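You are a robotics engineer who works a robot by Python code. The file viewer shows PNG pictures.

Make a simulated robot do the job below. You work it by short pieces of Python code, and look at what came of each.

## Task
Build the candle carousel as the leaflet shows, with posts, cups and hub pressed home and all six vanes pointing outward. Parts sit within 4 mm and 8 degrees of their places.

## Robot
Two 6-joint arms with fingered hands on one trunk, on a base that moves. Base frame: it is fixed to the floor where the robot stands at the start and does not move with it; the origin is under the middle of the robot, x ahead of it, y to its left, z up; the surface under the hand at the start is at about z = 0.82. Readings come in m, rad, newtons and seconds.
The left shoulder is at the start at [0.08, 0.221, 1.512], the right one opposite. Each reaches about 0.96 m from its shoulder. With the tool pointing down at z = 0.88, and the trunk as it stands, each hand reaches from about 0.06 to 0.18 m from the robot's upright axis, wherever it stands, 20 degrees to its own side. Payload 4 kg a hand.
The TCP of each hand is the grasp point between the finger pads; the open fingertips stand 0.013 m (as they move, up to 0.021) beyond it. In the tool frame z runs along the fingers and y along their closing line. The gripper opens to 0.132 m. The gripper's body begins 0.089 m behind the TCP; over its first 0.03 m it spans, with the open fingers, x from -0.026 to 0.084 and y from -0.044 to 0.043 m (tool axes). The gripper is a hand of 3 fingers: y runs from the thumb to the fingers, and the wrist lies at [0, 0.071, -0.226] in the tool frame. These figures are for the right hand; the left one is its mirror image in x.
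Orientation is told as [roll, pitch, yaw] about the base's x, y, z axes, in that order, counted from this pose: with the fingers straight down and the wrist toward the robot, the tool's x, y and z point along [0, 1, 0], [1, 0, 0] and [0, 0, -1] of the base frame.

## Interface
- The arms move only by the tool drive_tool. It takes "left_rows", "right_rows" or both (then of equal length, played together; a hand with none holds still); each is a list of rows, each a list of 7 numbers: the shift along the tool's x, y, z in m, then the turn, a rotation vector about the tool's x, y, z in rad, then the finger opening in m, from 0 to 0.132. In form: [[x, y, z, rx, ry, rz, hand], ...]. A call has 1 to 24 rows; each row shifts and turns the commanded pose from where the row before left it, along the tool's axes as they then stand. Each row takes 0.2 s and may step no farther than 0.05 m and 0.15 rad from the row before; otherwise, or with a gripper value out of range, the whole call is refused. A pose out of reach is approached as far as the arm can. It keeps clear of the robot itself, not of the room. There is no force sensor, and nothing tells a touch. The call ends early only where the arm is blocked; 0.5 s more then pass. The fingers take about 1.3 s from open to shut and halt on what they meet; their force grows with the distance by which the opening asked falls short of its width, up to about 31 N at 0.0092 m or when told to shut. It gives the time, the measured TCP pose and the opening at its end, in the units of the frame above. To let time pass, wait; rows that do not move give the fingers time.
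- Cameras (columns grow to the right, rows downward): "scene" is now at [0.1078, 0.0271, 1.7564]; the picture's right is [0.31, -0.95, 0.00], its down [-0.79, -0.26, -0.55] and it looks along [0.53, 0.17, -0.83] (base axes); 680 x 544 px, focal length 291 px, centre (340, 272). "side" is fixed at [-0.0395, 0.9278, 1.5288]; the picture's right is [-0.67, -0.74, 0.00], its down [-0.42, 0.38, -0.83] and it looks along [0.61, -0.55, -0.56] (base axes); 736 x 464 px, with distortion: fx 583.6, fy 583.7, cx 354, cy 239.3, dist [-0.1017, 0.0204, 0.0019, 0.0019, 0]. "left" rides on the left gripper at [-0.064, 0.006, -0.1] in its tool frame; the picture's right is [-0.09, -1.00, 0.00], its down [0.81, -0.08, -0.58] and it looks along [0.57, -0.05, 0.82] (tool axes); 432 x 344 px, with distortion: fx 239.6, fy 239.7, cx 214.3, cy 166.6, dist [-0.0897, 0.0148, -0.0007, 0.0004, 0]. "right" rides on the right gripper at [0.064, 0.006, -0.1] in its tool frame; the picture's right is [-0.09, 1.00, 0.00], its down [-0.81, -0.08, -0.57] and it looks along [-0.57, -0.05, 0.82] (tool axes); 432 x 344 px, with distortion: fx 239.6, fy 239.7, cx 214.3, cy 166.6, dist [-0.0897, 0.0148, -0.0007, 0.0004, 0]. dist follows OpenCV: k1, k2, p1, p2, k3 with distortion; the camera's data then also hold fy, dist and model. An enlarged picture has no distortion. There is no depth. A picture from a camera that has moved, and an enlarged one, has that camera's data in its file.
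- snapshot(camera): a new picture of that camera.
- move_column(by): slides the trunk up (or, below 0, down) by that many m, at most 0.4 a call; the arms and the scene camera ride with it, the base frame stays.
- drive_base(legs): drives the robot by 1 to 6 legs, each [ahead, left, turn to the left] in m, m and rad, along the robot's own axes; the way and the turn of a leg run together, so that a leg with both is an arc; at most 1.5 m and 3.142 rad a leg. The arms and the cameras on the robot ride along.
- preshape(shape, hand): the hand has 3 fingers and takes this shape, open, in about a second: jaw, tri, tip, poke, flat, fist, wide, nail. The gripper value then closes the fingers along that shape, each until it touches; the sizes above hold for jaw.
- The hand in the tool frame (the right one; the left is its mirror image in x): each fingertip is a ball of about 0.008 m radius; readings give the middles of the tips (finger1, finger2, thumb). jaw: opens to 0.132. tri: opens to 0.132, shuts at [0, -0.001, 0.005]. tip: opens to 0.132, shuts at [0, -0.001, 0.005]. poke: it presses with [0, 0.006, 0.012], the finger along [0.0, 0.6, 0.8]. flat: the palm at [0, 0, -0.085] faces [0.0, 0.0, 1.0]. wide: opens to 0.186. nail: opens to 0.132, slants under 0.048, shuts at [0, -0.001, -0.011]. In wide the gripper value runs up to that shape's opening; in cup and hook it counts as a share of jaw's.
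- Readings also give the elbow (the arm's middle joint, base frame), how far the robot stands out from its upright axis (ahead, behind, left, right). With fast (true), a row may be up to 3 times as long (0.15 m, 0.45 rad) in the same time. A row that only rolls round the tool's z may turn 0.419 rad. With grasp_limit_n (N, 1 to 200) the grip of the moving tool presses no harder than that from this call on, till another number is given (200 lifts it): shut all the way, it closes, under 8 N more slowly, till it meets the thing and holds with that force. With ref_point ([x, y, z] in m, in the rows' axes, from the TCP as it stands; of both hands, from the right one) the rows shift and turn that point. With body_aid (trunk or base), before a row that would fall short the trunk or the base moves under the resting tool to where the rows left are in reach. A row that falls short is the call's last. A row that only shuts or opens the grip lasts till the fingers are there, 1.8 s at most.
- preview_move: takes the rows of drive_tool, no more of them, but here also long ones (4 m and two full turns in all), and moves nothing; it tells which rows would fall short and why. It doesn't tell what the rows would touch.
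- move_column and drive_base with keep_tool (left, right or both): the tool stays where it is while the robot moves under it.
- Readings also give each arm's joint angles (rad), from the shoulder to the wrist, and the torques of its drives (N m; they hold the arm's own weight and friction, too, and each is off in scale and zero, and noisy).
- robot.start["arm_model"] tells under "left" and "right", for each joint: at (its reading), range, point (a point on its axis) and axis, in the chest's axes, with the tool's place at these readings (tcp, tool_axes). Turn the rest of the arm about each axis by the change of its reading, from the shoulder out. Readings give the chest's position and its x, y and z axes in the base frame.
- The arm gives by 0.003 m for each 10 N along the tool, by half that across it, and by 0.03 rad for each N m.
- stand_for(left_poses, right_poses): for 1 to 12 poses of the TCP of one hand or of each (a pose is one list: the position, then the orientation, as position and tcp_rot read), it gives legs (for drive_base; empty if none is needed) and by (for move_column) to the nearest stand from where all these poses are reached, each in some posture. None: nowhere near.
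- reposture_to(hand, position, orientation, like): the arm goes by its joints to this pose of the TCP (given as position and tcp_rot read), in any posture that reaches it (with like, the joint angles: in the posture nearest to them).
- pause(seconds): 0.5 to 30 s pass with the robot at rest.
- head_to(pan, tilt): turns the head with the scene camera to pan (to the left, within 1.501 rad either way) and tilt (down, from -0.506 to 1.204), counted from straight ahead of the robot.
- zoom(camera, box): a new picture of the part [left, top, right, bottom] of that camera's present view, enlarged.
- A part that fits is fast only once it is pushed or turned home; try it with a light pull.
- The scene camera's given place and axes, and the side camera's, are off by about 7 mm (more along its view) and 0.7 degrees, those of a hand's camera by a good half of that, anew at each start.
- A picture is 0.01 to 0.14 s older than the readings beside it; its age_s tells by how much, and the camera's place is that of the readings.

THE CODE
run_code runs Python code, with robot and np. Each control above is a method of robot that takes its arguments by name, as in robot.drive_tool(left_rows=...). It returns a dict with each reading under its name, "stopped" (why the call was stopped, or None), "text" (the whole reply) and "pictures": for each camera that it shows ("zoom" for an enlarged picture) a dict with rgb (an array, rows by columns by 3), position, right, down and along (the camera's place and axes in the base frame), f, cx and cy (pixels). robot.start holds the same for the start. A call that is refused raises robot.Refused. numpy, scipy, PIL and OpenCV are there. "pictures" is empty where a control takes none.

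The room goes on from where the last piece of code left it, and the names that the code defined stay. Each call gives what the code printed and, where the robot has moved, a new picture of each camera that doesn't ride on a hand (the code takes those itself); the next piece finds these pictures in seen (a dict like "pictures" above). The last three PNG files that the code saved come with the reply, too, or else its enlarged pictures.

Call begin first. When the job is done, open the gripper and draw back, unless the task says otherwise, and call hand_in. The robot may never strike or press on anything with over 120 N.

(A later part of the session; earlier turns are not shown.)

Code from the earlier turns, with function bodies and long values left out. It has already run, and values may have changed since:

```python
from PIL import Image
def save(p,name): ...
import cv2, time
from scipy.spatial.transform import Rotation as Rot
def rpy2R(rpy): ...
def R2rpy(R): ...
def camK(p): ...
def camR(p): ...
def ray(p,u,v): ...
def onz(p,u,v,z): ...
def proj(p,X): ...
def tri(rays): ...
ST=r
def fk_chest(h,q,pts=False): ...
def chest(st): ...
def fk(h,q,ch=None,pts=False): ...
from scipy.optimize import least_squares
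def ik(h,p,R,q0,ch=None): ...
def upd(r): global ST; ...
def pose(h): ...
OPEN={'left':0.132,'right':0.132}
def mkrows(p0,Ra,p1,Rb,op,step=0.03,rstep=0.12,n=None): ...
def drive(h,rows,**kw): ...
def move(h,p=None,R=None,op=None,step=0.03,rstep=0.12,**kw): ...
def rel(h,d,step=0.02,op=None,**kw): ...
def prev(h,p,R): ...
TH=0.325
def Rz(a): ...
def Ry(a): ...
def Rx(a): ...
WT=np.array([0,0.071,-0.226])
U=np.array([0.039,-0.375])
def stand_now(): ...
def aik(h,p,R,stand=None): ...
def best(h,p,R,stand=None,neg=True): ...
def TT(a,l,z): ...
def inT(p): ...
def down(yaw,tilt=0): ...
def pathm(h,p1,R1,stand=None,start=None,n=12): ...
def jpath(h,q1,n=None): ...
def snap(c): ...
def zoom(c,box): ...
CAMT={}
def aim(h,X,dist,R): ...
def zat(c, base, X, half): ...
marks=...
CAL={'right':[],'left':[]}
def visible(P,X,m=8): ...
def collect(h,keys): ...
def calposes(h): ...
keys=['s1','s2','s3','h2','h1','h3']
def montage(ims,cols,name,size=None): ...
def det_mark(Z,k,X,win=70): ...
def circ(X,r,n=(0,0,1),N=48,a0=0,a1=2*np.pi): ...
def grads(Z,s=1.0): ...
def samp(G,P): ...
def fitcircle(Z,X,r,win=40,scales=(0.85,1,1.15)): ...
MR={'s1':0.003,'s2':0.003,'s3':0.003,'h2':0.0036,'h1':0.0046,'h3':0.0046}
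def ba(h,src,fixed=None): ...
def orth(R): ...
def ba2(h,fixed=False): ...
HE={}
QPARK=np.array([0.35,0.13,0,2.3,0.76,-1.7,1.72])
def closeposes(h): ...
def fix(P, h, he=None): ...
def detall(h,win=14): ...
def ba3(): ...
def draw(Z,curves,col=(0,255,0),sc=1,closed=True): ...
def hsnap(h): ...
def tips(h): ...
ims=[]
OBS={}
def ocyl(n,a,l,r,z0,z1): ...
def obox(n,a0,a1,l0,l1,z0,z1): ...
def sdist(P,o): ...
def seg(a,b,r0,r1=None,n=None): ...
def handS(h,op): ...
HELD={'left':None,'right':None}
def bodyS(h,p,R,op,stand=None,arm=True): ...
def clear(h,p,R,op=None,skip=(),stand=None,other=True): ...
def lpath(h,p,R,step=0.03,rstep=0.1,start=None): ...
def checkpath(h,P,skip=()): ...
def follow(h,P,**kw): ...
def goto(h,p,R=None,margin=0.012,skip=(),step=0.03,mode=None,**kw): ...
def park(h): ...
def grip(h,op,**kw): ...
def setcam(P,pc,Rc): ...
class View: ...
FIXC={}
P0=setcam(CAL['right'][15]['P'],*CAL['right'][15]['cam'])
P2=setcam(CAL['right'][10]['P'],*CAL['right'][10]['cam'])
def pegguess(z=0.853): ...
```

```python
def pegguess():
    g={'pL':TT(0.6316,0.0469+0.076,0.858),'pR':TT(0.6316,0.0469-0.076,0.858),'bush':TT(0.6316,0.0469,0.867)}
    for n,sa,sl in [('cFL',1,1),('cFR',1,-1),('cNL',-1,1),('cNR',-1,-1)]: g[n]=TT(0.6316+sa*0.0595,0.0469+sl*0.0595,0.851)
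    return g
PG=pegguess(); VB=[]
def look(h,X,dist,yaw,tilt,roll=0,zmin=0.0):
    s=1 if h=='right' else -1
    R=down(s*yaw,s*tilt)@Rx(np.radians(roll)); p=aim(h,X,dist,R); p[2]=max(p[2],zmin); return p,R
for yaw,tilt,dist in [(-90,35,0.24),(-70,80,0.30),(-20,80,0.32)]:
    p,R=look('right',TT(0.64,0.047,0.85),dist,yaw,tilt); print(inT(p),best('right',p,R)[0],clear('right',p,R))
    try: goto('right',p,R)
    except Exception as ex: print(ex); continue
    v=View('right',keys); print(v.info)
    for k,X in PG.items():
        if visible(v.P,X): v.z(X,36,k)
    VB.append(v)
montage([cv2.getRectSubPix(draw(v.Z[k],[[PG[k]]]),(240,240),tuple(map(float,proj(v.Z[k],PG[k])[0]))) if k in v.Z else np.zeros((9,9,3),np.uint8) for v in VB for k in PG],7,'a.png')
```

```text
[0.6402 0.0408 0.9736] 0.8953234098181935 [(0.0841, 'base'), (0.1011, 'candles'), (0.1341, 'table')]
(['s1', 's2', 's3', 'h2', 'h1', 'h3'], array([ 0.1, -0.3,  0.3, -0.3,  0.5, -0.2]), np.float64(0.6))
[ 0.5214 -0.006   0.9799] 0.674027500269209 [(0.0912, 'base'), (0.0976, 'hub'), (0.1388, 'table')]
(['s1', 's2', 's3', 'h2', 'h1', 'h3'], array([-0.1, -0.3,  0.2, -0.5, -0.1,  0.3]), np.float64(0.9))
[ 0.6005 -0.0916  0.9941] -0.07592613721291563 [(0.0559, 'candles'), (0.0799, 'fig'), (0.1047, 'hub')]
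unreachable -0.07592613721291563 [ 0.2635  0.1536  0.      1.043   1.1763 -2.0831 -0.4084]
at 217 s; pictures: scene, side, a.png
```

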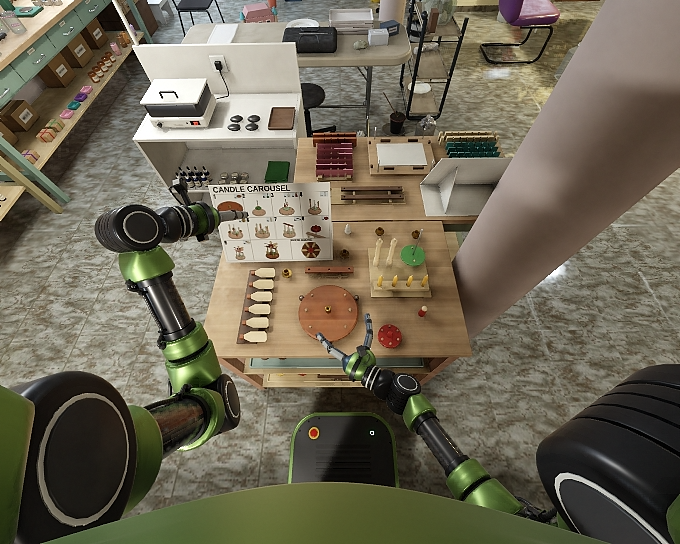

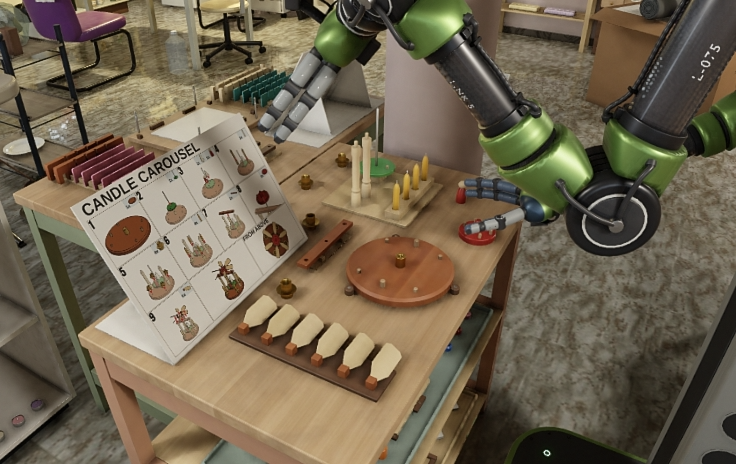

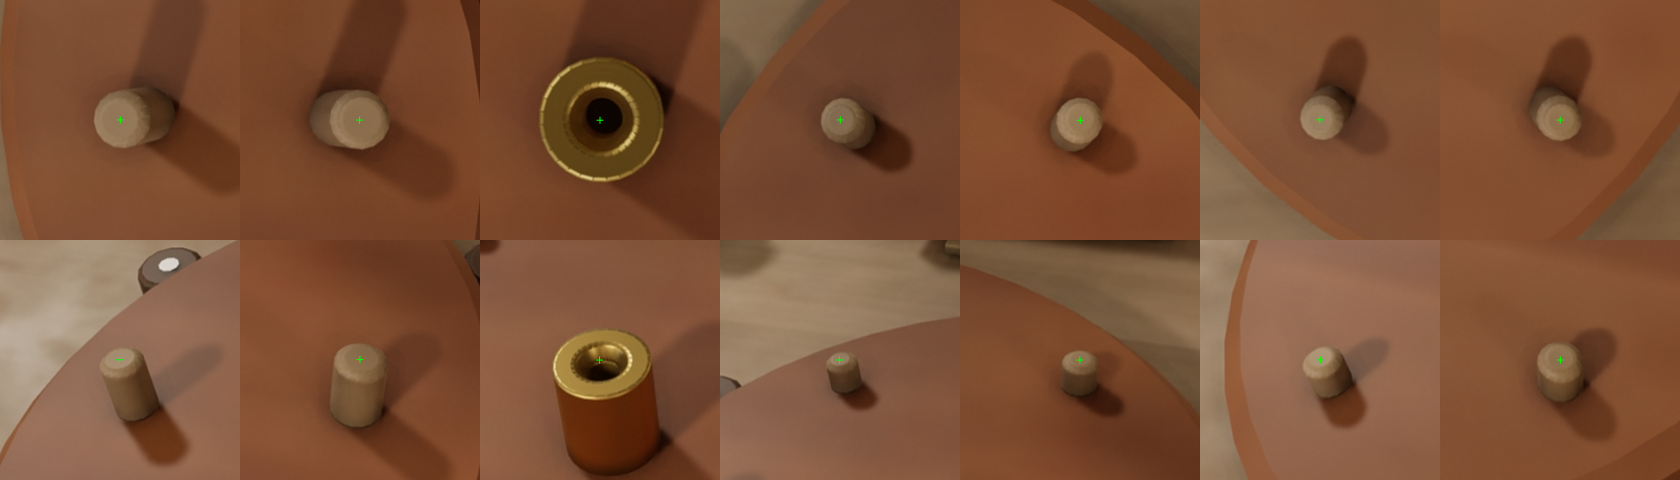

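```python
def sor(profile,N=32):
    return [np.vstack([circ([0,0,z0],max(r0,1e-5),N=N),circ([0,0,z1],max(r1,1e-5),N=N)]) for (r0,z0),(r1,z1) in zip(profile[:-1],profile[1:]) if abs(z1-z0)>1e-6]
def mm(prof): return [(a/1000,b/1000) for a,b in prof]
def boxp(x0,x1,y0,y1,z0,z1): return np.array([[x,y,z] for x in(x0,x1) for y in(y0,y1) for z in(z0,z1)],float)
def pj(Z,X):
    if Z.get('dist') is not None: return proj(Z,X)
    c=(np.atleast_2d(X)-Z['position'])@camR(Z); return c[:,:2]/c[:,2:]*Z['f']+[Z['cx'],Z['cy']]
def hull2(u):
    idx=cv2.convexHull(u.astype(np.float32),returnPoints=False)[:,0]; V=u[idx]; T=np.roll(V,-1,0)-V; L=np.linalg.norm(T,axis=1); N=np.c_[T[:,1],-T[:,0]]/np.maximum(L,1e-9)[:,None]
    if ((V-V.mean(0))*N).sum()<0: N=-N
    return idx,V,L,N
def inside(H,u,m): 
    idx,V,L,N=H; ok=L>1e-6; return ((u@N[ok].T-(V[ok]*N[ok]).sum(1)).max(1)<m)
def outline(Z,pieces,X,R,sp=3.0,occ=(),extra=()):
    Hs=[hull2(pj(Z,p@R.T+X)) for p in pieces]; Ho=[hull2(pj(Z,p)) for p in occ]; P3=[];N2=[]
    for i,(p,H) in enumerate(zip(pieces,Hs)):
        idx,V,L,N=H; cs=np.r_[0,np.cumsum(L)]; s=np.arange(sp/2,cs[-1],sp)
        if len(s)==0: continue
        j=np.searchsorted(cs,s)-1; t=((s-cs[j])/np.maximum(L[j],1e-9))[:,None]
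        q=p[idx[j]]*(1-t)+p[np.roll(idx,-1)[j]]*t; u=pj(Z,q@R.T+X); keep=np.ones(len(u),bool)
        for k,G in enumerate(Hs):
            if k!=i: keep&=~inside(G,u+N[j]*0.8,0)
        P3.append(q[keep]);N2.append(N[j][keep])
    for c in extra:
        u=pj(Z,c@R.T+X); T=np.roll(u,-1,0)-np.roll(u,1,0); n=np.c_[T[:,1],-T[:,0]]; P3.append(c); N2.append(n/np.linalg.norm(n,axis=1)[:,None])
    P3=np.vstack(P3);N2=np.vstack(N2); u=pj(Z,P3@R.T+X); H_,W_=Z['rgb'].shape[:2]
    keep=(u[:,0]>4)&(u[:,0]<W_-5)&(u[:,1]>4)&(u[:,1]<H_-5)
    for G in Ho: keep&=~inside(G,u,2)
    return P3[keep],N2[keep]
def getG(Z):
    if 'G' not in Z: Z['G']=grads(Z,1.0)
    return Z['G']
def fit(Zs,pieces,X,R=np.eye(3),sig=(5e-3,5e-3,5e-3,0,0,0),wins=(10,6,3,2),occ=(),extra=(),zr=None,quiet=False):
    X=np.array(X,float); X0=X.copy(); Rs=R.copy(); sig=np.array(sig,float); free=sig>0; x=np.zeros(6)
    for w in wins:
        ob=[]
        for Z in Zs:
            P3,N=outline(Z,pieces,X,R,occ=occ,extra=extra)
            if zr is not None: k=(P3[:,2]>=zr[0])&(P3[:,2]<=zr[1]); P3,N=P3[k],N[k]
            if len(P3)==0: continue
            u=pj(Z,P3@R.T+X); gx,gy=getG(Z); s=np.arange(-w,w+0.01,0.25); Q=u[:,None]+N[:,None]*s[None,:,None]
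            g=np.linalg.norm(samp(gx,Q)*N[:,None,0,None]+samp(gy,Q)*N[:,None,1,None],axis=-1)
            j=(g*np.exp(-0.5*(s/w)**2*0.7)).argmax(1); gm=g[np.arange(len(j)),j]; ok=(j>0)&(j<len(s)-1)&(gm>0.08)
            ob.append((Z,P3[ok],N[ok],(u+N*s[j][:,None])[ok],np.sqrt(np.minimum(gm[ok]/0.5,1))))
        def f(y):
            x[free]=y; Rn=Rot.from_rotvec(x[3:]).as_matrix()@Rs
            return np.r_[np.concatenate([((pj(Z,P3@Rn.T+X0+x[:3])-e)*N).sum(1)*wt for Z,P3,N,e,wt in ob])/max(0.7,w/4),y/sig[free]*2]
        o=least_squares(f,x[free].copy(),loss='cauchy',f_scale=1.0,x_scale=1e-3); x[free]=o.x
        X=X0+x[:3]; R=Rot.from_rotvec(x[3:]).as_matrix()@Rs
    if not quiet: print('  fit',inT(X),'axis',inT(R[:,2]),'n',[len(a[1]) for a in ob],'med px %.2f'%np.median(abs(o.fun)*0.7))
    return X,R
def over(Z,pieces,X,R=np.eye(3),im=None,col=(0,255,0),sc=1,extra=()):
    if im is None: im=Z['rgb'].copy() if sc==1 else cv2.resize(Z['rgb'],None,fx=sc,fy=sc,interpolation=cv2.INTER_CUBIC)
    P3,N=outline(Z,pieces,np.array(X),R,sp=4.0,extra=extra)
    for u in (pj(Z,P3@R.T+X)+0.5)*sc-0.5: im[int(round(u[1])),int(round(u[0]))]=col
    return im
def crop(im,Z,X,w,h=None,sc=1): return cv2.getRectSubPix(im,(w,h or w),tuple(map(float,np.round((pj(Z,X)[0]+0.5)*sc-0.5))))
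M={}
M['p']=sor(mm([(4,-14),(4,-1.2),(2.8,0)])); M['c']=sor(mm([(3.2,-7),(3.2,-1),(2.2,0)])); M['b']=sor(mm([(9,-22),(9,0)]))
ims=[]
for k in PG:
    Zs=[v.Z[k] for v in VB]; print(k); PG[k],_=fit(Zs,M[k[0]],PG[k])
    ims+=[crop(over(Z,M[k[0]],PG[k],sc=2),Z,PG[k]-[0,0,0.005],300,sc=2) for Z in Zs]
montage(ims,6,'a.png')
```

```text
pL
  fit [0.6312 0.1235 0.859 ] axis [0. 0. 1.] n [70, 63] med px 0.46
pR
  fit [ 0.6307 -0.0289  0.8604] axis [0. 0. 1.] n [69, 76] med px 0.33
bush
  fit [0.6315 0.047  0.8668] axis [0. 0. 1.] n [96, 112] med px 0.49
cFL
  fit [0.6915 0.1071 0.851 ] axis [0. 0. 1.] n [56, 35] med px 0.57
cFR
  fit [ 0.6919 -0.0128  0.8513] axis [0. 0. 1.] n [62, 43] med px 0.48
cNL
  fit [0.5717 0.1064 0.8521] axis [0. 0. 1.] n [46, 55] med px 0.39
cNR
  fit [ 0.5717 -0.0124  0.8526] axis [0. 0. 1.] n [61, 67] med px 0.47
at 217 s; pictures: a.png
```

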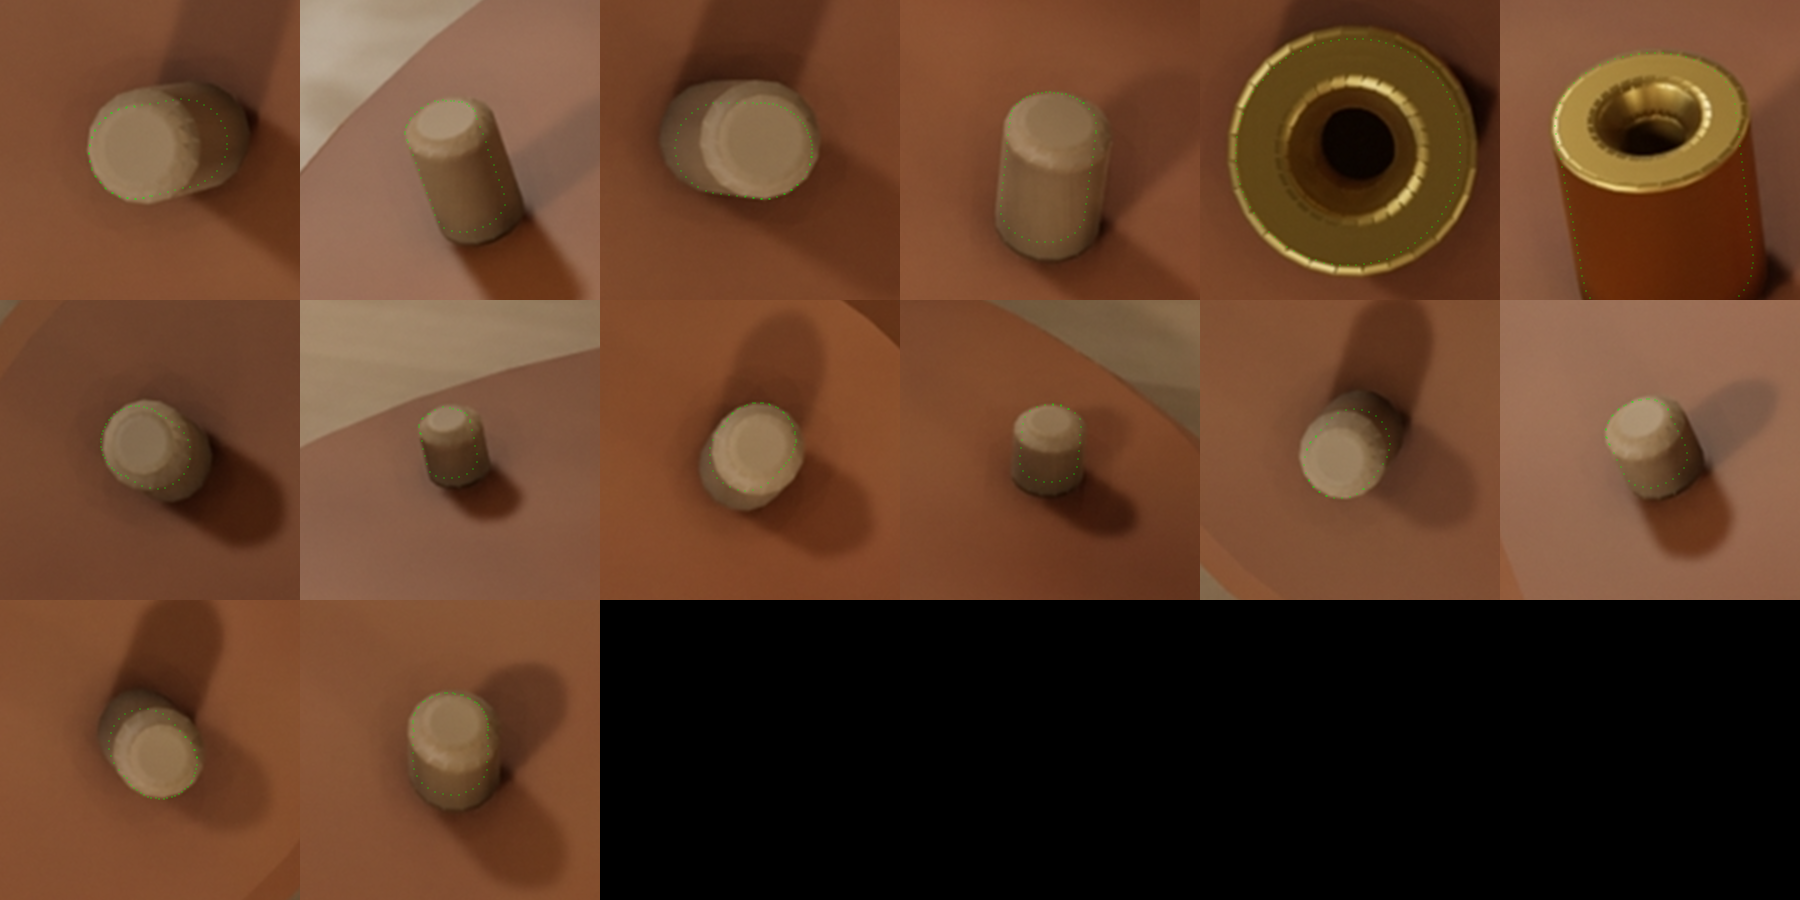

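```python
def outidx(Z,pieces,X,R,sp=3.0,occ=()):
    Hs=[hull2(pj(Z,p@R.T+X)) for p in pieces]; Ho=[hull2(pj(Z,p)) for p in occ]; A=[];B=[];T=[];N2=[];off=0
    for i,(p,H) in enumerate(zip(pieces,Hs)):
        idx,V,L,N=H; cs=np.r_[0,np.cumsum(L)]; s=np.arange(sp/2,cs[-1],sp)
        if len(s):
            j=np.searchsorted(cs,s)-1; t=((s-cs[j])/np.maximum(L[j],1e-9)); a=idx[j]; b=np.roll(idx,-1)[j]
            u=pj(Z,(p[a]*(1-t[:,None])+p[b]*t[:,None])@R.T+X); H_,W_=Z['rgb'].shape[:2]
            keep=(u[:,0]>4)&(u[:,0]<W_-5)&(u[:,1]>4)&(u[:,1]<H_-5)
            for k,G in enumerate(Hs):
                if k!=i: keep&=~inside(G,u+N[j]*0.8,0)
            for G in Ho: keep&=~inside(G,u,2)
            A.append(a[keep]+off);B.append(b[keep]+off);T.append(t[keep]);N2.append(N[j][keep])
        off+=len(p)
    return np.concatenate(A),np.concatenate(B),np.concatenate(T)[:,None],np.vstack(N2)
def edges(Z,u,N,w):
    gx,gy=getG(Z); s=np.arange(-w,w+0.01,0.25); Q=u[:,None]+N[:,None]*s[None,:,None]
    g=np.linalg.norm(samp(gx,Q)*N[:,None,0,None]+samp(gy,Q)*N[:,None,1,None],axis=-1)
    j=(g*np.exp(-0.35*(s/w)**2)).argmax(1); gm=g[np.arange(len(j)),j]; ok=(j>0)&(j<len(s)-1)&(gm>0.08)
    return ok,(u+N*s[j][:,None])[ok],np.sqrt(np.minimum(gm[ok]/0.5,1))
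def fitshape(groups,fn,par,psig=1.0,sig=(5e-3,5e-3,5e-3),wins=(10,6,4,3,2,2),occ=()):
    # groups: list of (Zs,X); shared shape parameters par (mm)
    par=np.array(par,float); n=len(par); X0=np.array([g[1] for g in groups],float); y=np.zeros(n+3*len(groups)); I=np.eye(3)
    sg=np.r_[np.ones(n)*psig,np.tile(np.array(sig)*1000,len(groups))]
    for w in wins:
        ob=[]; pcs=fn(par+y[:n]); V=np.vstack(pcs)
        for gi,(Zs,_) in enumerate(groups):
            X=X0[gi]+y[n+3*gi:n+3*gi+3]/1000
            for Z in Zs:
                a,b,t,N=outidx(Z,pcs,X,I,occ=occ)
                if len(a)==0: continue
                ok,e,wt=edges(Z,pj(Z,V[a]*(1-t)+V[b]*t+X),N,w); ob.append((gi,Z,a[ok],b[ok],t[ok],N[ok],e,wt))
        def f(y):
            V=np.vstack(fn(par+y[:n])); Xs=X0+y[n:].reshape(-1,3)/1000
            return np.r_[np.concatenate([((pj(Z,V[a]*(1-t)+V[b]*t+Xs[gi])-e)*N).sum(1)*wt for gi,Z,a,b,t,N,e,wt in ob])/max(0.7,w/3),y/sg*2]
        o=least_squares(f,y,loss='cauchy',diff_step=None,max_nfev=15); y=o.x
    Xs=X0+y[n:].reshape(-1,3)/1000; print('par',(par+y[:n]).round(2),'med %.2f'%np.median(abs(o.fun)*0.7))
    for X in Xs: print('   ',inT(X))
    return par+y[:n],Xs
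PG=pegguess()
fnp=lambda p: sor(mm([(p[0],-p[1]),(p[0],-1.3),(p[0]-1.2,0)]))
ims=[]
for ks,par,m in [(['pL','pR'],[4.8,15],'p'),(['cFL','cFR','cNL','cNR'],[3.8,8],'c'),(['bush'],[9.7,23],'b')]:
    fn=fnp if m!='b' else (lambda p: sor(mm([(p[0],-p[1]),(p[0],-0.4),(p[0]-0.4,0)])))
    par,Xs=fitshape([([v.Z[k] for v in VB],PG[k]) for k in ks],fn,par); M[m]=fn(par)
    for k,X in zip(ks,Xs):
        PG[k]=X; ims+=[crop(over(v.Z[k],M[m],X,sc=2),v.Z[k],X-[0,0,0.005],300,sc=2) for v in VB]
montage(ims,6,'a.png')
```

```text
par [ 4.99 14.33] med 0.24
    [0.6317 0.1228 0.8582]
    [ 0.6316 -0.0293  0.8585]
par [3.96 7.64] med 0.22
    [0.6911 0.1061 0.8514]
    [ 0.6911 -0.0127  0.8514]
    [0.5722 0.1062 0.8514]
    [ 0.5722 -0.0126  0.8515]
par [ 9.72 23.4 ] med 0.43
    [0.6314 0.0464 0.8668]
at 217 s; pictures: a.png
```

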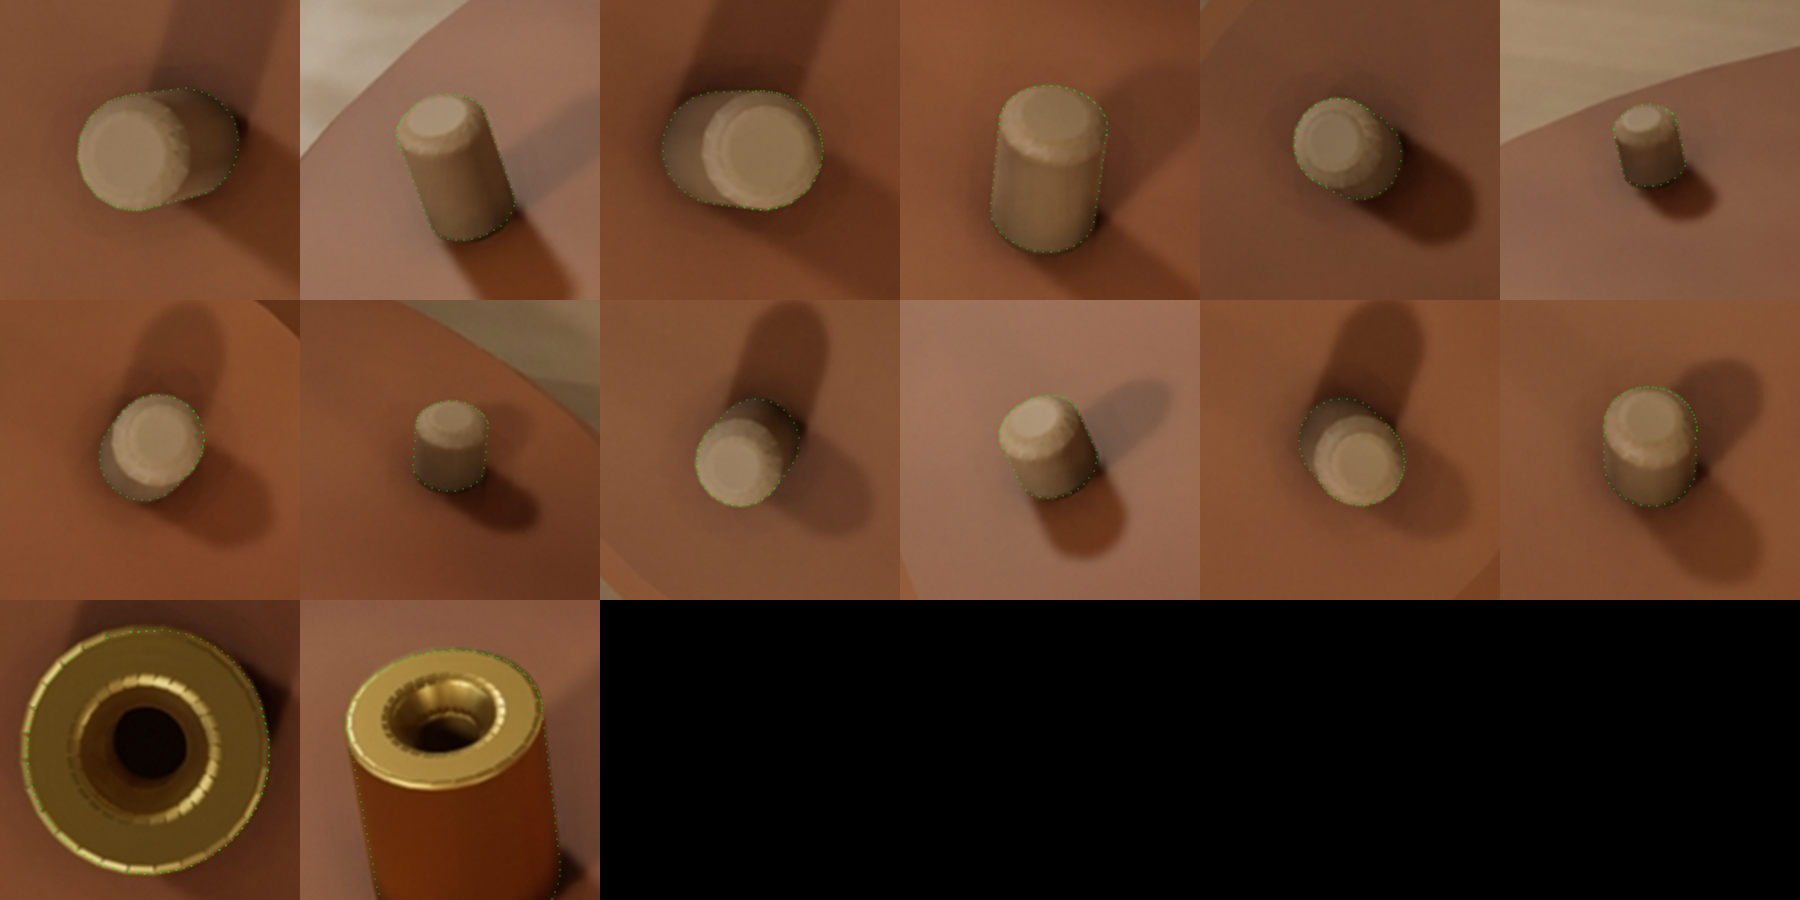

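```python
M['b']=sor(mm([(10,-22.8),(10,-0.5),(9.5,0)])); PG['bush']=TT(0.63165,0.0468,0.8668); CEN=TT(0.63165,0.0468,0); ZB=0.844
G={'rotor':TT(0.845,-0.27,0.86),'spinmid':TT(0.845,-0.27,0.95),'spintop':TT(0.845,-0.27,1.03),'postb':TT(0.82,-0.16,0.86),'postt':TT(0.82,-0.16,0.96),'candL':TT(0.715,-0.165,0.875),'candR':TT(0.715,-0.27,0.875),'fig':TT(0.63,-0.285,0.845),'hub':TT(0.545,-0.165,0.84),'tree':TT(0.965,-0.03,0.845),'cup2':TT(0.865,-0.012,0.835),'cup3':TT(0.975,-0.155,0.835),'cup4':TT(0.96,-0.3,0.835)}
VT=[]
for X,dist,yaw,tilt in [(TT(0.78,-0.21,0.89),0.36,-90,100),(TT(0.78,-0.21,0.88),0.40,-125,85),(TT(0.76,-0.21,0.86),0.42,-100,45)]:
    p,R=look('right',X,dist,yaw,tilt); print(inT(p),best('right',p,R),clear('right',p,R))
    try: goto('right',p,R,margin=0.03)
    except Exception as ex: print(ex); continue
    v=View('right'); 
    for k,X in G.items():
        if visible(v.P,X): v.z(X,float(np.clip(0.075*240/np.linalg.norm(X-v.P['position']),36,90)),k)
    VT.append(v)
montage([draw(v.P,[[x] for x in G.values() if visible(v.P,x)],sc=1.4) for v in VT],3,'a.png')
```

```text
[ 0.5595 -0.2223  0.9932] (np.float64(0.6328652052144903), array([ 0.5008, -0.3619,  0.    ,  1.2728,  1.9025, -1.3743, -0.8305])) [(0.0879, 'hub'), (0.1017, 'table'), (0.1051, 'fig')]
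[ 0.5941 -0.0974  1.0624] (np.float64(0.14259219715604754), array([-0.8668, -0.2978,  0.    ,  1.6628, -1.6858, -0.7786, -2.8594])) [(0.1622, 'candles'), (0.1647, 'base'), (0.1715, 'hub')]
no safe path [('l', (0.0921, 'hub'), np.float64(-0.058), np.float64(5.67)), ('j', (-0.0402, 'table'), np.float64(0.143), np.float64(0.08))]
[ 0.7058 -0.2161  1.1588] (np.float64(0.4233250692661792), array([ 0.113 , -0.0543,  0.    ,  2.1423,  0.6799, -1.3325,  1.4372])) [(0.1493, 'spindle'), (0.1656, 'posts'), (0.1953, 'pillar')]
time_s: 220.0
left_position: [0.5495, 0.508, 1.2551]
left_tcp_rot: [-0.663, 0.056, 2.227]
left_opening: 0.1314
left_shape: jaw
left_fingertips: [[-0.0121, 0.0745, 0.0056], [0.0116, 0.0743, 0.0049], [-0.0002, -0.0749, 0.0045]]
left_joint angles: [0.342, 0.136, 0.0, 2.29, 0.756, -1.695, 1.721]
left_joint torques: [-0.14, 13.52, 1.89, 3.01, 0.17, 1.2, -0.89]
left_elbow: [0.1918, 0.3266, 1.1931]
right_position: [0.6241, -0.025, 1.0218]
right_tcp_rot: [1.576, 0.006, -1.278]
right_opening: 0.131
right_shape: jaw
right_fingertips: [[0.0113, 0.0739, 0.0053], [-0.0117, 0.0743, 0.0049], [0.0004, -0.0754, 0.0036]]
right_joint angles: [0.405, -0.438, 0.0, 1.553, 1.817, -1.131, -0.515]
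right_joint torques: [0.92, -0.91, 0.04, 5.55, 0.73, -0.56, -0.21]
right_elbow: [0.1406, -0.1331, 1.2055]
right hand out of reach, approached as far as the arm can: row 2 (row 2: the arm would meet the robot's body; short by 0.005 m and 0.017 rad)
right joints allow a turn about the tool's z of: [1.222, 0.0]
trunk travel left (down, up): [-0.813, 0.027]
robot x, y, heading: [0.1159, 0.0395, 0.325]
stands out: [0.601, 0.29, 0.394, 0.351]
chest position: [0.1177, 0.0407, 1.5608]
chest axes: [[0.9478, 0.319, -0.0012], [-0.319, 0.9478, -0.0003], [0.001, 0.0007, 1.0]]
head pan, tilt: [0.002, 1.052]
fell short 0.18383170022586476
at 220 s; pictures: scene, side, a.png
```

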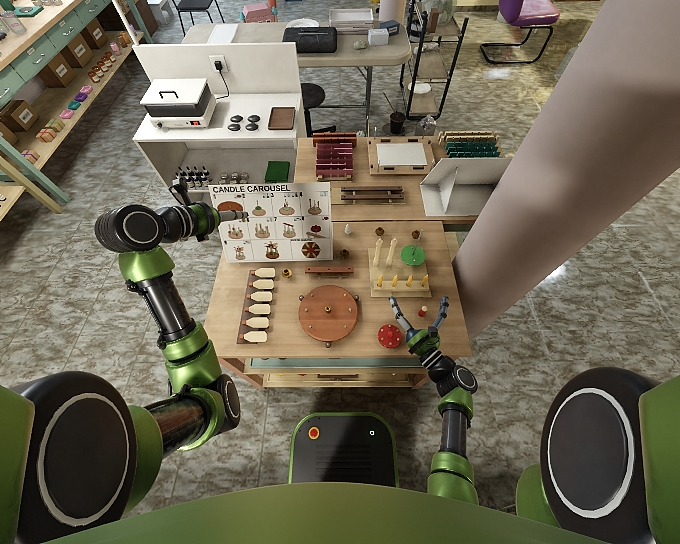

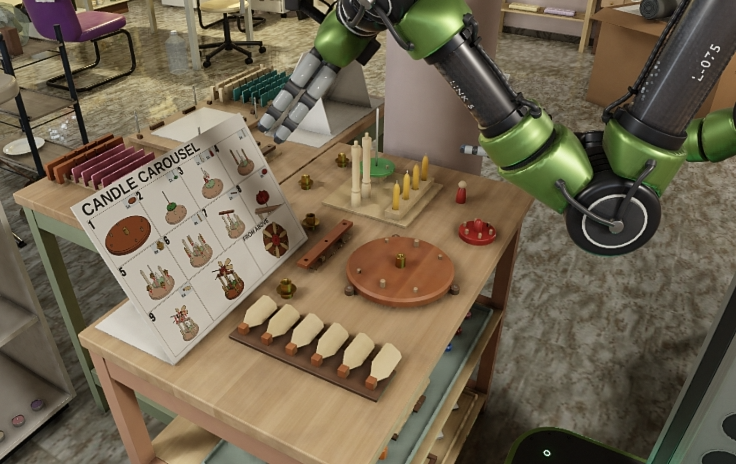

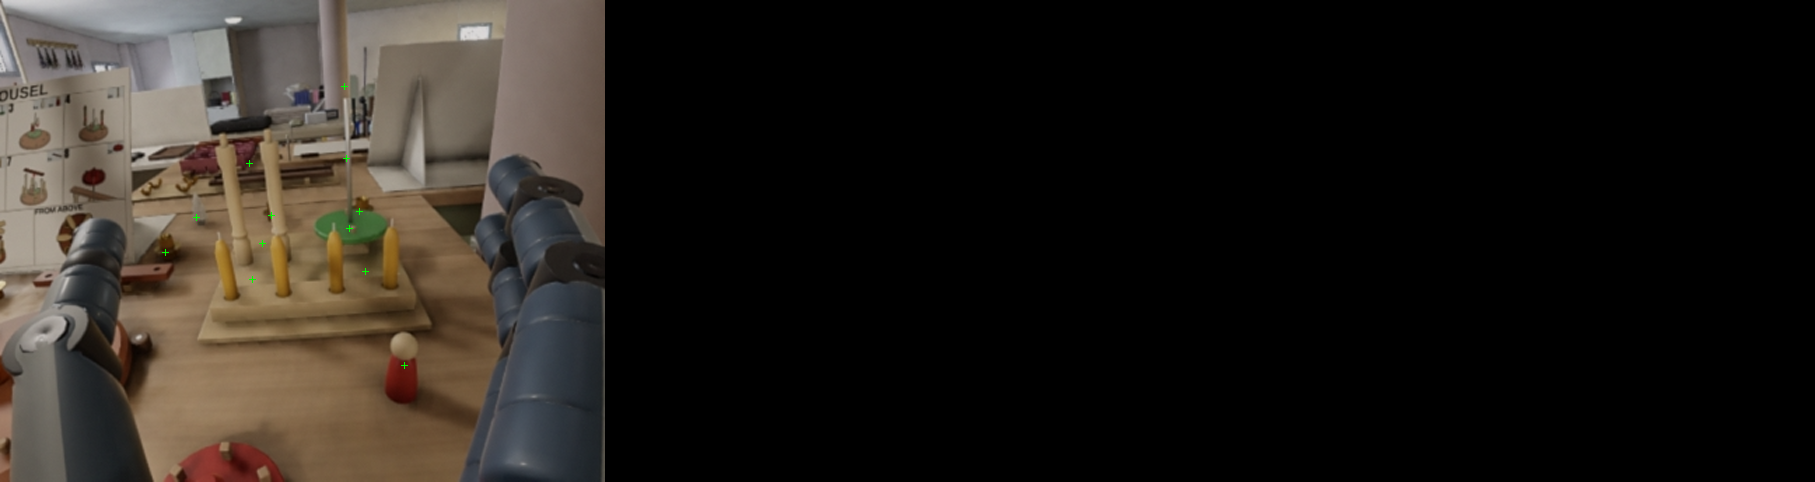

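```python
def best(h,p,R,stand=None,neg=True):
    o=[x for x in aik(h,p,R,stand) if (not neg) or x[1][5]<=0]
    if not o: return (-9,None)
    m,q=max(o,key=lambda x:x[0]); rad=0.375*np.sin(q[1])+0.039*np.cos(q[1]); ex=0.0747+rad*np.cos(q[0]); ey=0.221+rad*np.sin(q[0])
    if ex<0.15: m=min(m,(ey-0.178)*10)
    return m,q
def follow(h,P,**kw):
    rows=[];T=[]
    for (a,A),(b,B) in zip(P[:-1],P[1:]):
        rr=mkrows(a,A,b,B,OPEN[h],0.048,0.14); rows+=rr; T+=[a+(b-a)*(i+1)/len(rr) for i in range(len(rr))]
    for i in range(0,len(rows),24):
        if len(rows)>2:
            t=robot.preview_move(**{h+'_rows':rows[i:i+24]})['text']
            if 'fall short' in t: raise Exception('preview: '+t)
        r=upd(robot.drive_tool(**{h+'_rows':rows[i:i+24]},**kw)); e=np.linalg.norm(pose(h)[0]-T[min(i+24,len(rows))-1])
        if r.get('stopped') or e>0.012: print(r['text']); raise Exception(f'fell short {e}')
    return r
def survey(h,X,dist,yaw,tilt,GG,lst,roll=0,size=0.075,lock=None,margin=0.03):
    p,R=look(h,X,dist,yaw,tilt,roll); print(inT(p),best(h,p,R),clear(h,p,R))
    try: goto(h,p,R,margin=margin)
    except Exception as ex: print(ex); return
    v=View(h,lock)
    for k,X in GG.items():
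        if visible(v.P,X): v.z(X,float(np.clip(size*240/np.linalg.norm(X-v.P['position']),36,90)),k)
    lst.append(v); return v
rel('right',TT(0.04,0.02,0.02))
survey('right',TT(0.76,-0.21,0.86),0.42,-100,45,G,VT)
survey('right',TT(0.80,-0.21,0.86),0.42,-125,55,G,VT)
survey('right',TT(0.80,-0.21,0.86),0.40,-65,70,G,VT)
montage([draw(v.P,[[x] for x in G.values() if visible(v.P,x)],sc=1.4) for v in VT[1:]],3,'a.png')
```

```text
[ 0.7058 -0.2161  1.1588] (np.float64(0.4235942199358078), array([ 0.113 , -0.054 ,  0.    ,  2.142 ,  0.6799, -1.3325,  1.4372])) [(0.1493, 'spindle'), (0.1656, 'posts'), (0.1953, 'pillar')]
[ 0.7064 -0.1633  1.1452] (np.float64(0.44162830043833756), array([-0.3273, -0.1132,  0.    ,  2.067 , -0.1649, -0.847 ,  2.1655])) [(0.1426, 'posts'), (0.1729, 'spindle'), (0.2059, 'candles')]
[ 0.659  -0.2916  1.0923] (np.float64(0.17195235131175268), array([ 0.6559, -0.037 ,  0.    ,  1.683 ,  1.3171, -1.8352,  0.2381])) [(0.1356, 'pillar'), (0.1494, 'spindle'), (0.1582, 'candles')]
at 228 s; pictures: scene, side, a.png
```

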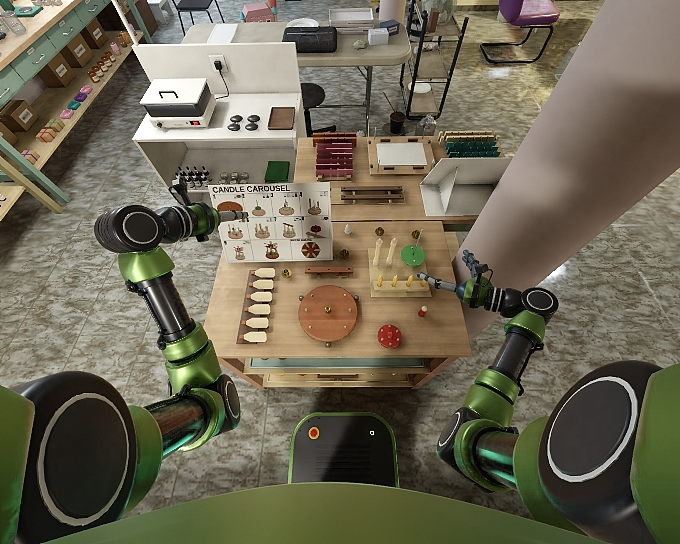

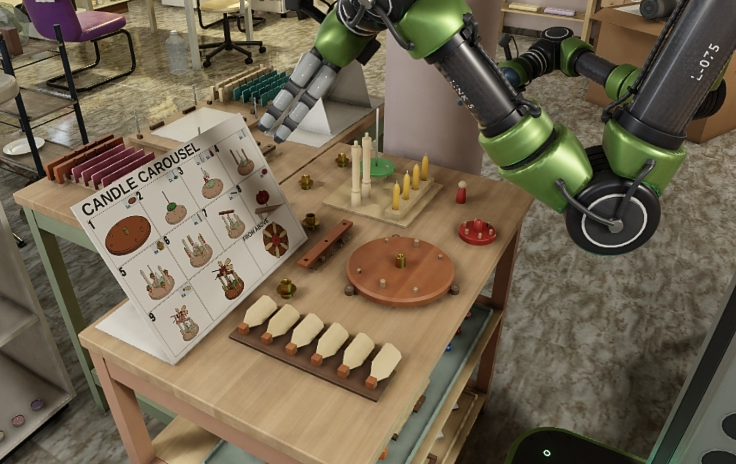

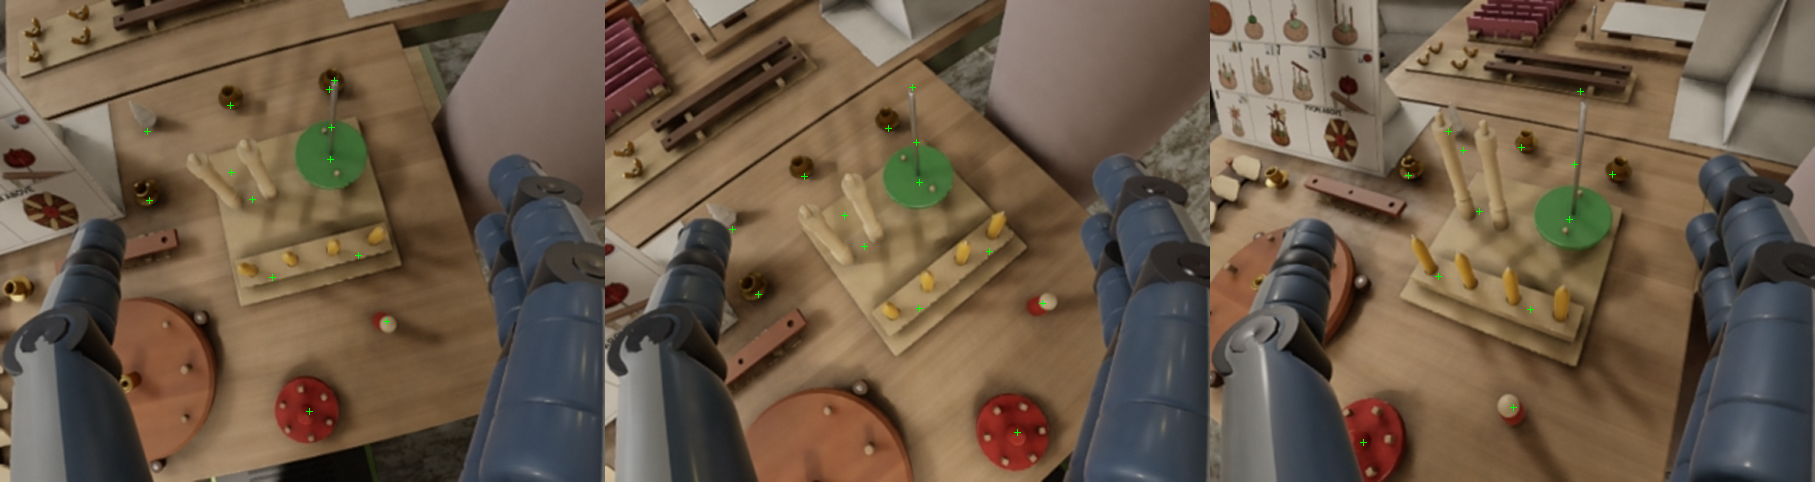

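```python
def tp(pts):
    rays=[]
    for i,(u,v) in pts.items():
        u0=(u-(0 if i==0 else 605*(i-1))+0.5)/1.4-0.5; rays.append(ray(VT[i].P,u0,(v+0.5)/1.4-0.5))
    X,e=tri(rays); return X,np.round(np.array(e)*1000,1)
Q={}
for n,pts in dict(spintop={0:(346,99),1:(335,83),2:(912,94),3:(1583,104)},rot={0:(350,223),1:(331,151),2:(918,173),3:(1574,212)},peg1={1:(336,173),2:(932,188),3:(1565,230)},peg2={1:(324,130),2:(903,157),3:(1579,193)},
   post1={0:(223,133),1:(193,157),2:(805,210),3:(1439,114)},post2={0:(268,130),1:(245,145),2:(851,178),3:(1483,121)},fig={0:(404,346),1:(388,324),2:(1048,302),3:(1508,405)},
   c1={0:(220,240),1:(243,268),2:(888,310),3:(1415,237)},c2={0:(278,236),1:(290,258),2:(927,277),3:(1461,255)},c3={0:(334,231),1:(334,245),2:(963,246),3:(1510,271)},c4={0:(391,227),1:(379,234),2:(998,217),3:(1562,289)},
   tree={0:(195,193),1:(132,102),2:(707,204)},cup2={1:(142,187),2:(751,283),3:(1409,162)},cup3={1:(229,92),2:(800,163),3:(1526,136)},cup4={1:(332,75),2:(887,114),3:(1619,163)},hub={1:(306,415),2:(1017,438)}).items():
    Q[n],e=tp(pts); print(n,inT(Q[n]),e)
def rect(Z,X,hw,z0,z1,ppm=5,grid=10):
    d=X-Z['position']; d[2]=0; d/=np.linalg.norm(d); e=np.array([d[1],-d[0],0])
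    xs=np.arange(-hw*ppm,hw*ppm+1)/ppm/1000; zs=np.arange(z1*ppm,z0*ppm-1,-1)/ppm/1000
    Pw=np.array([X[0],X[1],0])+xs[None,:,None]*e+zs[:,None,None]*np.array([0,0,1]); u=pj(Z,Pw.reshape(-1,3)).reshape(len(zs),len(xs),2).astype(np.float32)
    im=cv2.remap(Z['rgb'],u[...,0],u[...,1],cv2.INTER_CUBIC)
    for z in range(int(np.ceil(z0/grid))*grid,int(z1)+1,grid):
        y=int((z1-z)*ppm); cv2.line(im,(0,y),(8,y),(0,255,0),1); cv2.putText(im,str(z),(9,y+4),0,0.36,(0,255,255),1)
        for x in range(-int(hw//5)*5,int(hw)+1,5): cv2.circle(im,(int((x+hw)*ppm),y),1 if x%10==0 else 0,(0,255,0) if x else (255,0,255),-1)
    return im
def hcat(ims,name):
    H=max(i.shape[0] for i in ims); Image.fromarray(np.hstack([np.pad(i,((H-i.shape[0],0),(0,3),(0,0))) for i in ims])).save(name)
v=VT[0]
hcat([rect(v.Z['postb'],Q['post1'],25,815,915,7),rect(v.Z['postt'],Q['post1'],25,900,1000,7),rect(v.Z['rotor'],Q['rot'],50,815,915,7),rect(v.Z['fig'],Q['fig'],22,810,885,7)],'a.png')
hcat([rect(v.Z['candL'],Q['c1'],22,815,935,6),rect(v.Z['spintop'],Q['spintop'],22,970,1040,6),rect(v.Z['tree'],Q['tree'],25,810,885,7),rect(v.Z['cup2'],Q['cup2'],25,810,885,7)],'b.png')
```

```text
spintop [ 0.8503 -0.2729  1.0157] [0.3 0.8 0.5 0.6]
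rot [ 0.8543 -0.2742  0.8632] [1.3 0.1 1.7 0.6]
peg1 [ 0.8217 -0.2725  0.8699] [0.8 1.4 0.9]
peg2 [ 0.8818 -0.2725  0.87  ] [0.3 1.8 1.7]
post1 [ 0.83   -0.1345  0.993 ] [0.9 0.3 0.2 0.9]
post2 [ 0.8291 -0.184   0.9928] [0.6 0.9 0.2 1.2]
fig [ 0.6282 -0.2832  0.8662] [0.2 0.2 0.5 0.5]
c1 [ 0.7303 -0.1387  0.9115] [0.9 1.9 1.7 2.5]
c2 [ 0.7299 -0.1922  0.9101] [0.4 2.2 2.1 1.4]
c3 [ 0.7314 -0.2435  0.9095] [1.1 1.7 2.2 1.7]
c4 [ 0.7311 -0.2949  0.9093] [1.7 2.3 2.5 1.3]
tree [ 0.9962 -0.0276  0.8777] [1.  1.6 1.6]
cup2 [ 0.8756 -0.0162  0.8554] [2.6 1.7 1.8]
cup3 [ 0.985  -0.1606  0.8508] [0.7 0.9 1.2]
cup4 [ 0.9673 -0.3068  0.853 ] [0.7 0.7 1.3]
hub [ 0.5412 -0.1609  0.8409] [0.7 0.7]
at 228 s; pictures: a.png, b.png
```

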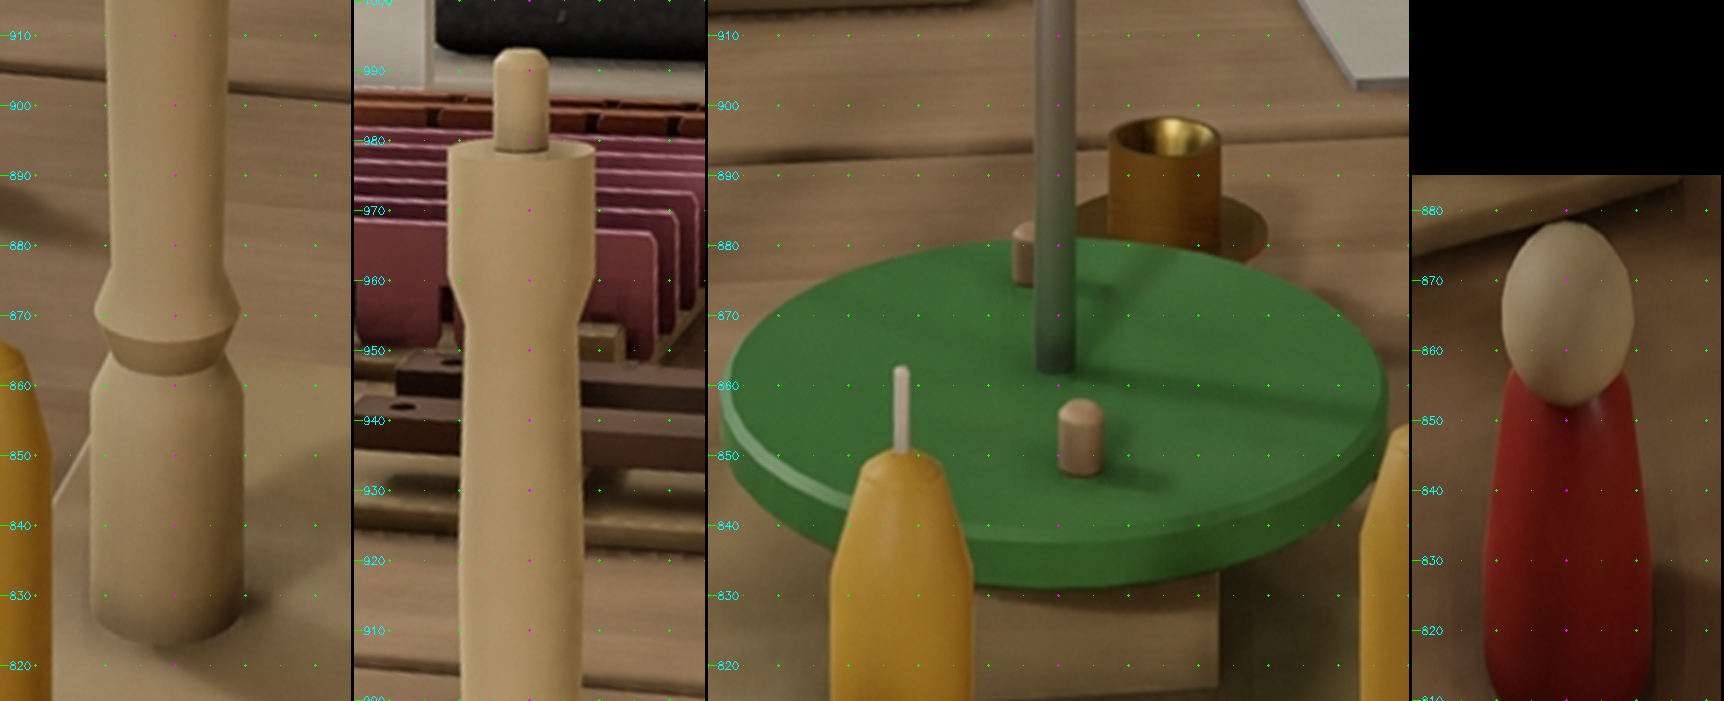

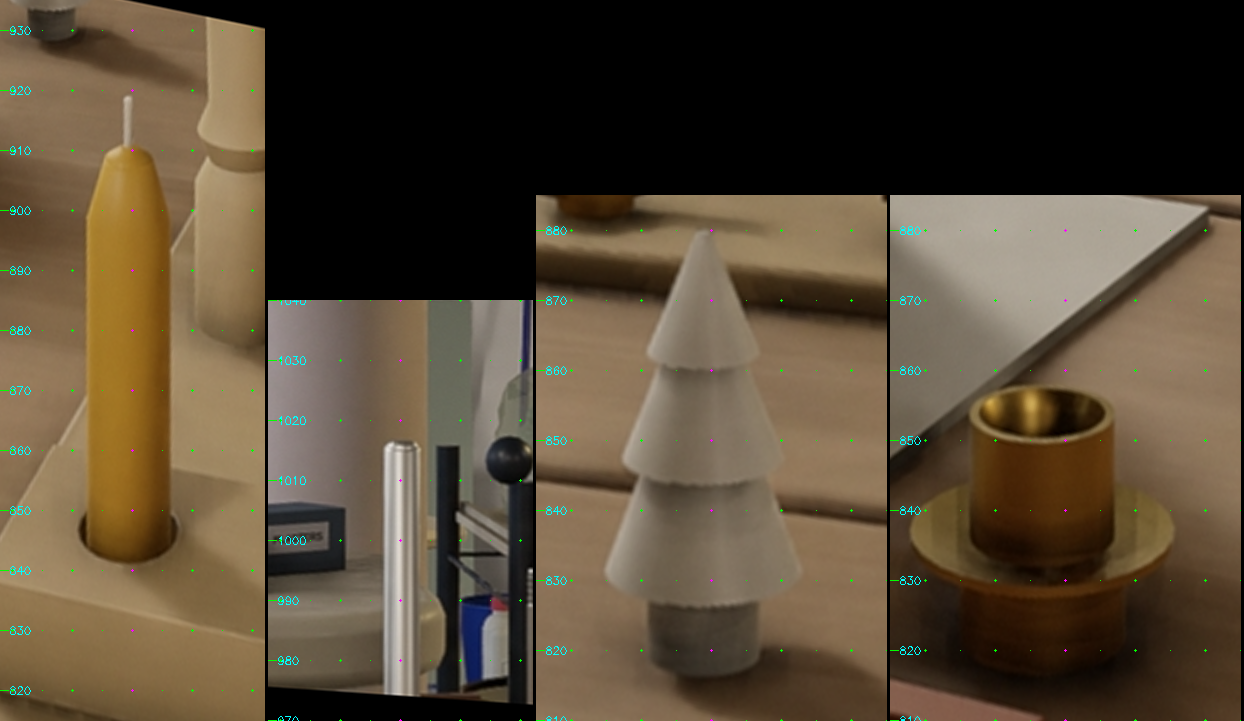

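```python
def ZS(*ks): return [v.Z[k] for v in VT for k in ks if k in v.Z]
def ball(r,zc,n=8): return [np.vstack([circ([0,0,(zc+r*np.sin(t))/1000],max(r*np.cos(t),0.01)/1000,N=24) for t in np.linspace(-np.pi/2,np.pi/2,13)])]
F_={}
F_['post']=(lambda p: sor(mm([(p[0],0),(p[0],p[1]),(8,p[1]+7),(10.3,p[2]),(8,p[2]+6),(p[3],p[4]),(8,p[5]-6),(p[6],p[5]),(p[6],p[7]),(4,p[7]),(4,p[8]-1.5),(2.7,p[8])])),[11,30,42,9,88,132,10.5,151,165])
F_['rotor']=(lambda p: sor(mm([(p[0],-p[1]),(p[0],-1.5),(p[0]-1.5,0),(3,0),(3,p[2])]),N=64),[47.5,8,153])
F_['fig']=(lambda p: sor(mm([(p[0],0),(p[1],p[2]),(p[3],p[4])]))+ball(p[5],p[6]),[12,11.5,12,8,38,9.5,46])
F_['tree']=(lambda p: sor(mm([(p[0],0),(p[0],p[1]),(p[2],p[1]),(7.5,p[3]),(p[4],p[3]),(5.2,p[5]),(p[6],p[5]),(0.7,p[7])])),[8,11,14,27,11.5,42,8,60])
F_['cup']=(lambda p: sor(mm([(p[0],0),(p[0],p[1]),(p[2],p[1]+1),(p[2],p[1]+2.2),(p[3],p[1]+2.2),(p[3],p[4])])),[12,14,19,10.3,34])
F_['cand']=(lambda p: sor(mm([(p[0],-60),(p[0],-p[1]),(p[2],-2),(1.5,0),(0.7,0),(0.7,9)])),[7,12,4])
PT={}
def atz(X,z): X=np.array(X,float); X[2]=z; return X
res=[]
for m,gr in [('post',[('post1',ZS('postb','postt'),0.828),('post2',ZS('postb','postt'),0.828)]),('rotor',[('spintop',ZS('rotor','spinmid','spintop'),0.863)]),('fig',[('fig',ZS('fig'),0.82)]),('tree',[('tree',ZS('tree'),0.82)]),
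             ('cup',[(k,ZS(k),0.82) for k in('cup2','cup3','cup4')]),('cand',[('c1',ZS('candL'),0.91),('c2',ZS('candL'),0.91),('c3',ZS('candR'),0.91),('c4',ZS('candR'),0.91)])]:
    print(m); fn,par=F_[m]; par,Xs=fitshape([(Zs,atz(Q[k],z)) for k,Zs,z in gr],fn,par,wins=(10,8,6,4,3,2),sig=(3e-3,3e-3,1e-3)); M[m]=fn(par); F_[m]=(fn,par)
    for (k,Zs,z),X in zip(gr,Xs): PT[k]=X
    for Z in gr[0][1][:(8 if m in('post','rotor') else 4)]:
        im=None
        for X in Xs: im=over(Z,M[m],X,im=im)
        res.append(im)
montage(res[:16],4,'a.png'); montage(res[16:],4,'b.png')
```

```text
post
par [ 10.93  30.02  42.29   9.05  89.48 132.1   10.51 150.47 164.49] med 0.29
    [ 0.8309 -0.1332  0.8281]
    [ 0.831  -0.1832  0.8281]
rotor
par [ 46.72   7.39 150.91] med 0.37
    [ 0.8512 -0.2734  0.8642]
fig
par [11.96 11.56 11.66  8.45 38.    9.4  46.35] med 0.27
    [ 0.6277 -0.2833  0.8199]
tree
par [ 7.81 12.36 14.07 28.24 11.62 43.3   8.12 60.64] med 0.30
    [ 0.9932 -0.0275  0.8204]
cup
par [11.89 13.63 18.92 10.32 32.23] med 0.37
    [ 0.8773 -0.0119  0.8205]
    [ 0.9879 -0.1588  0.8194]
    [ 0.9707 -0.3075  0.8195]
cand
par [6.92 7.95 5.61] med 0.35
    [ 0.731  -0.1379  0.905 ]
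    [ 0.7311 -0.1909  0.905 ]
    [ 0.7312 -0.244   0.9053]
    [ 0.7313 -0.2972  0.9051]
at 228 s; pictures: a.png, b.png
```

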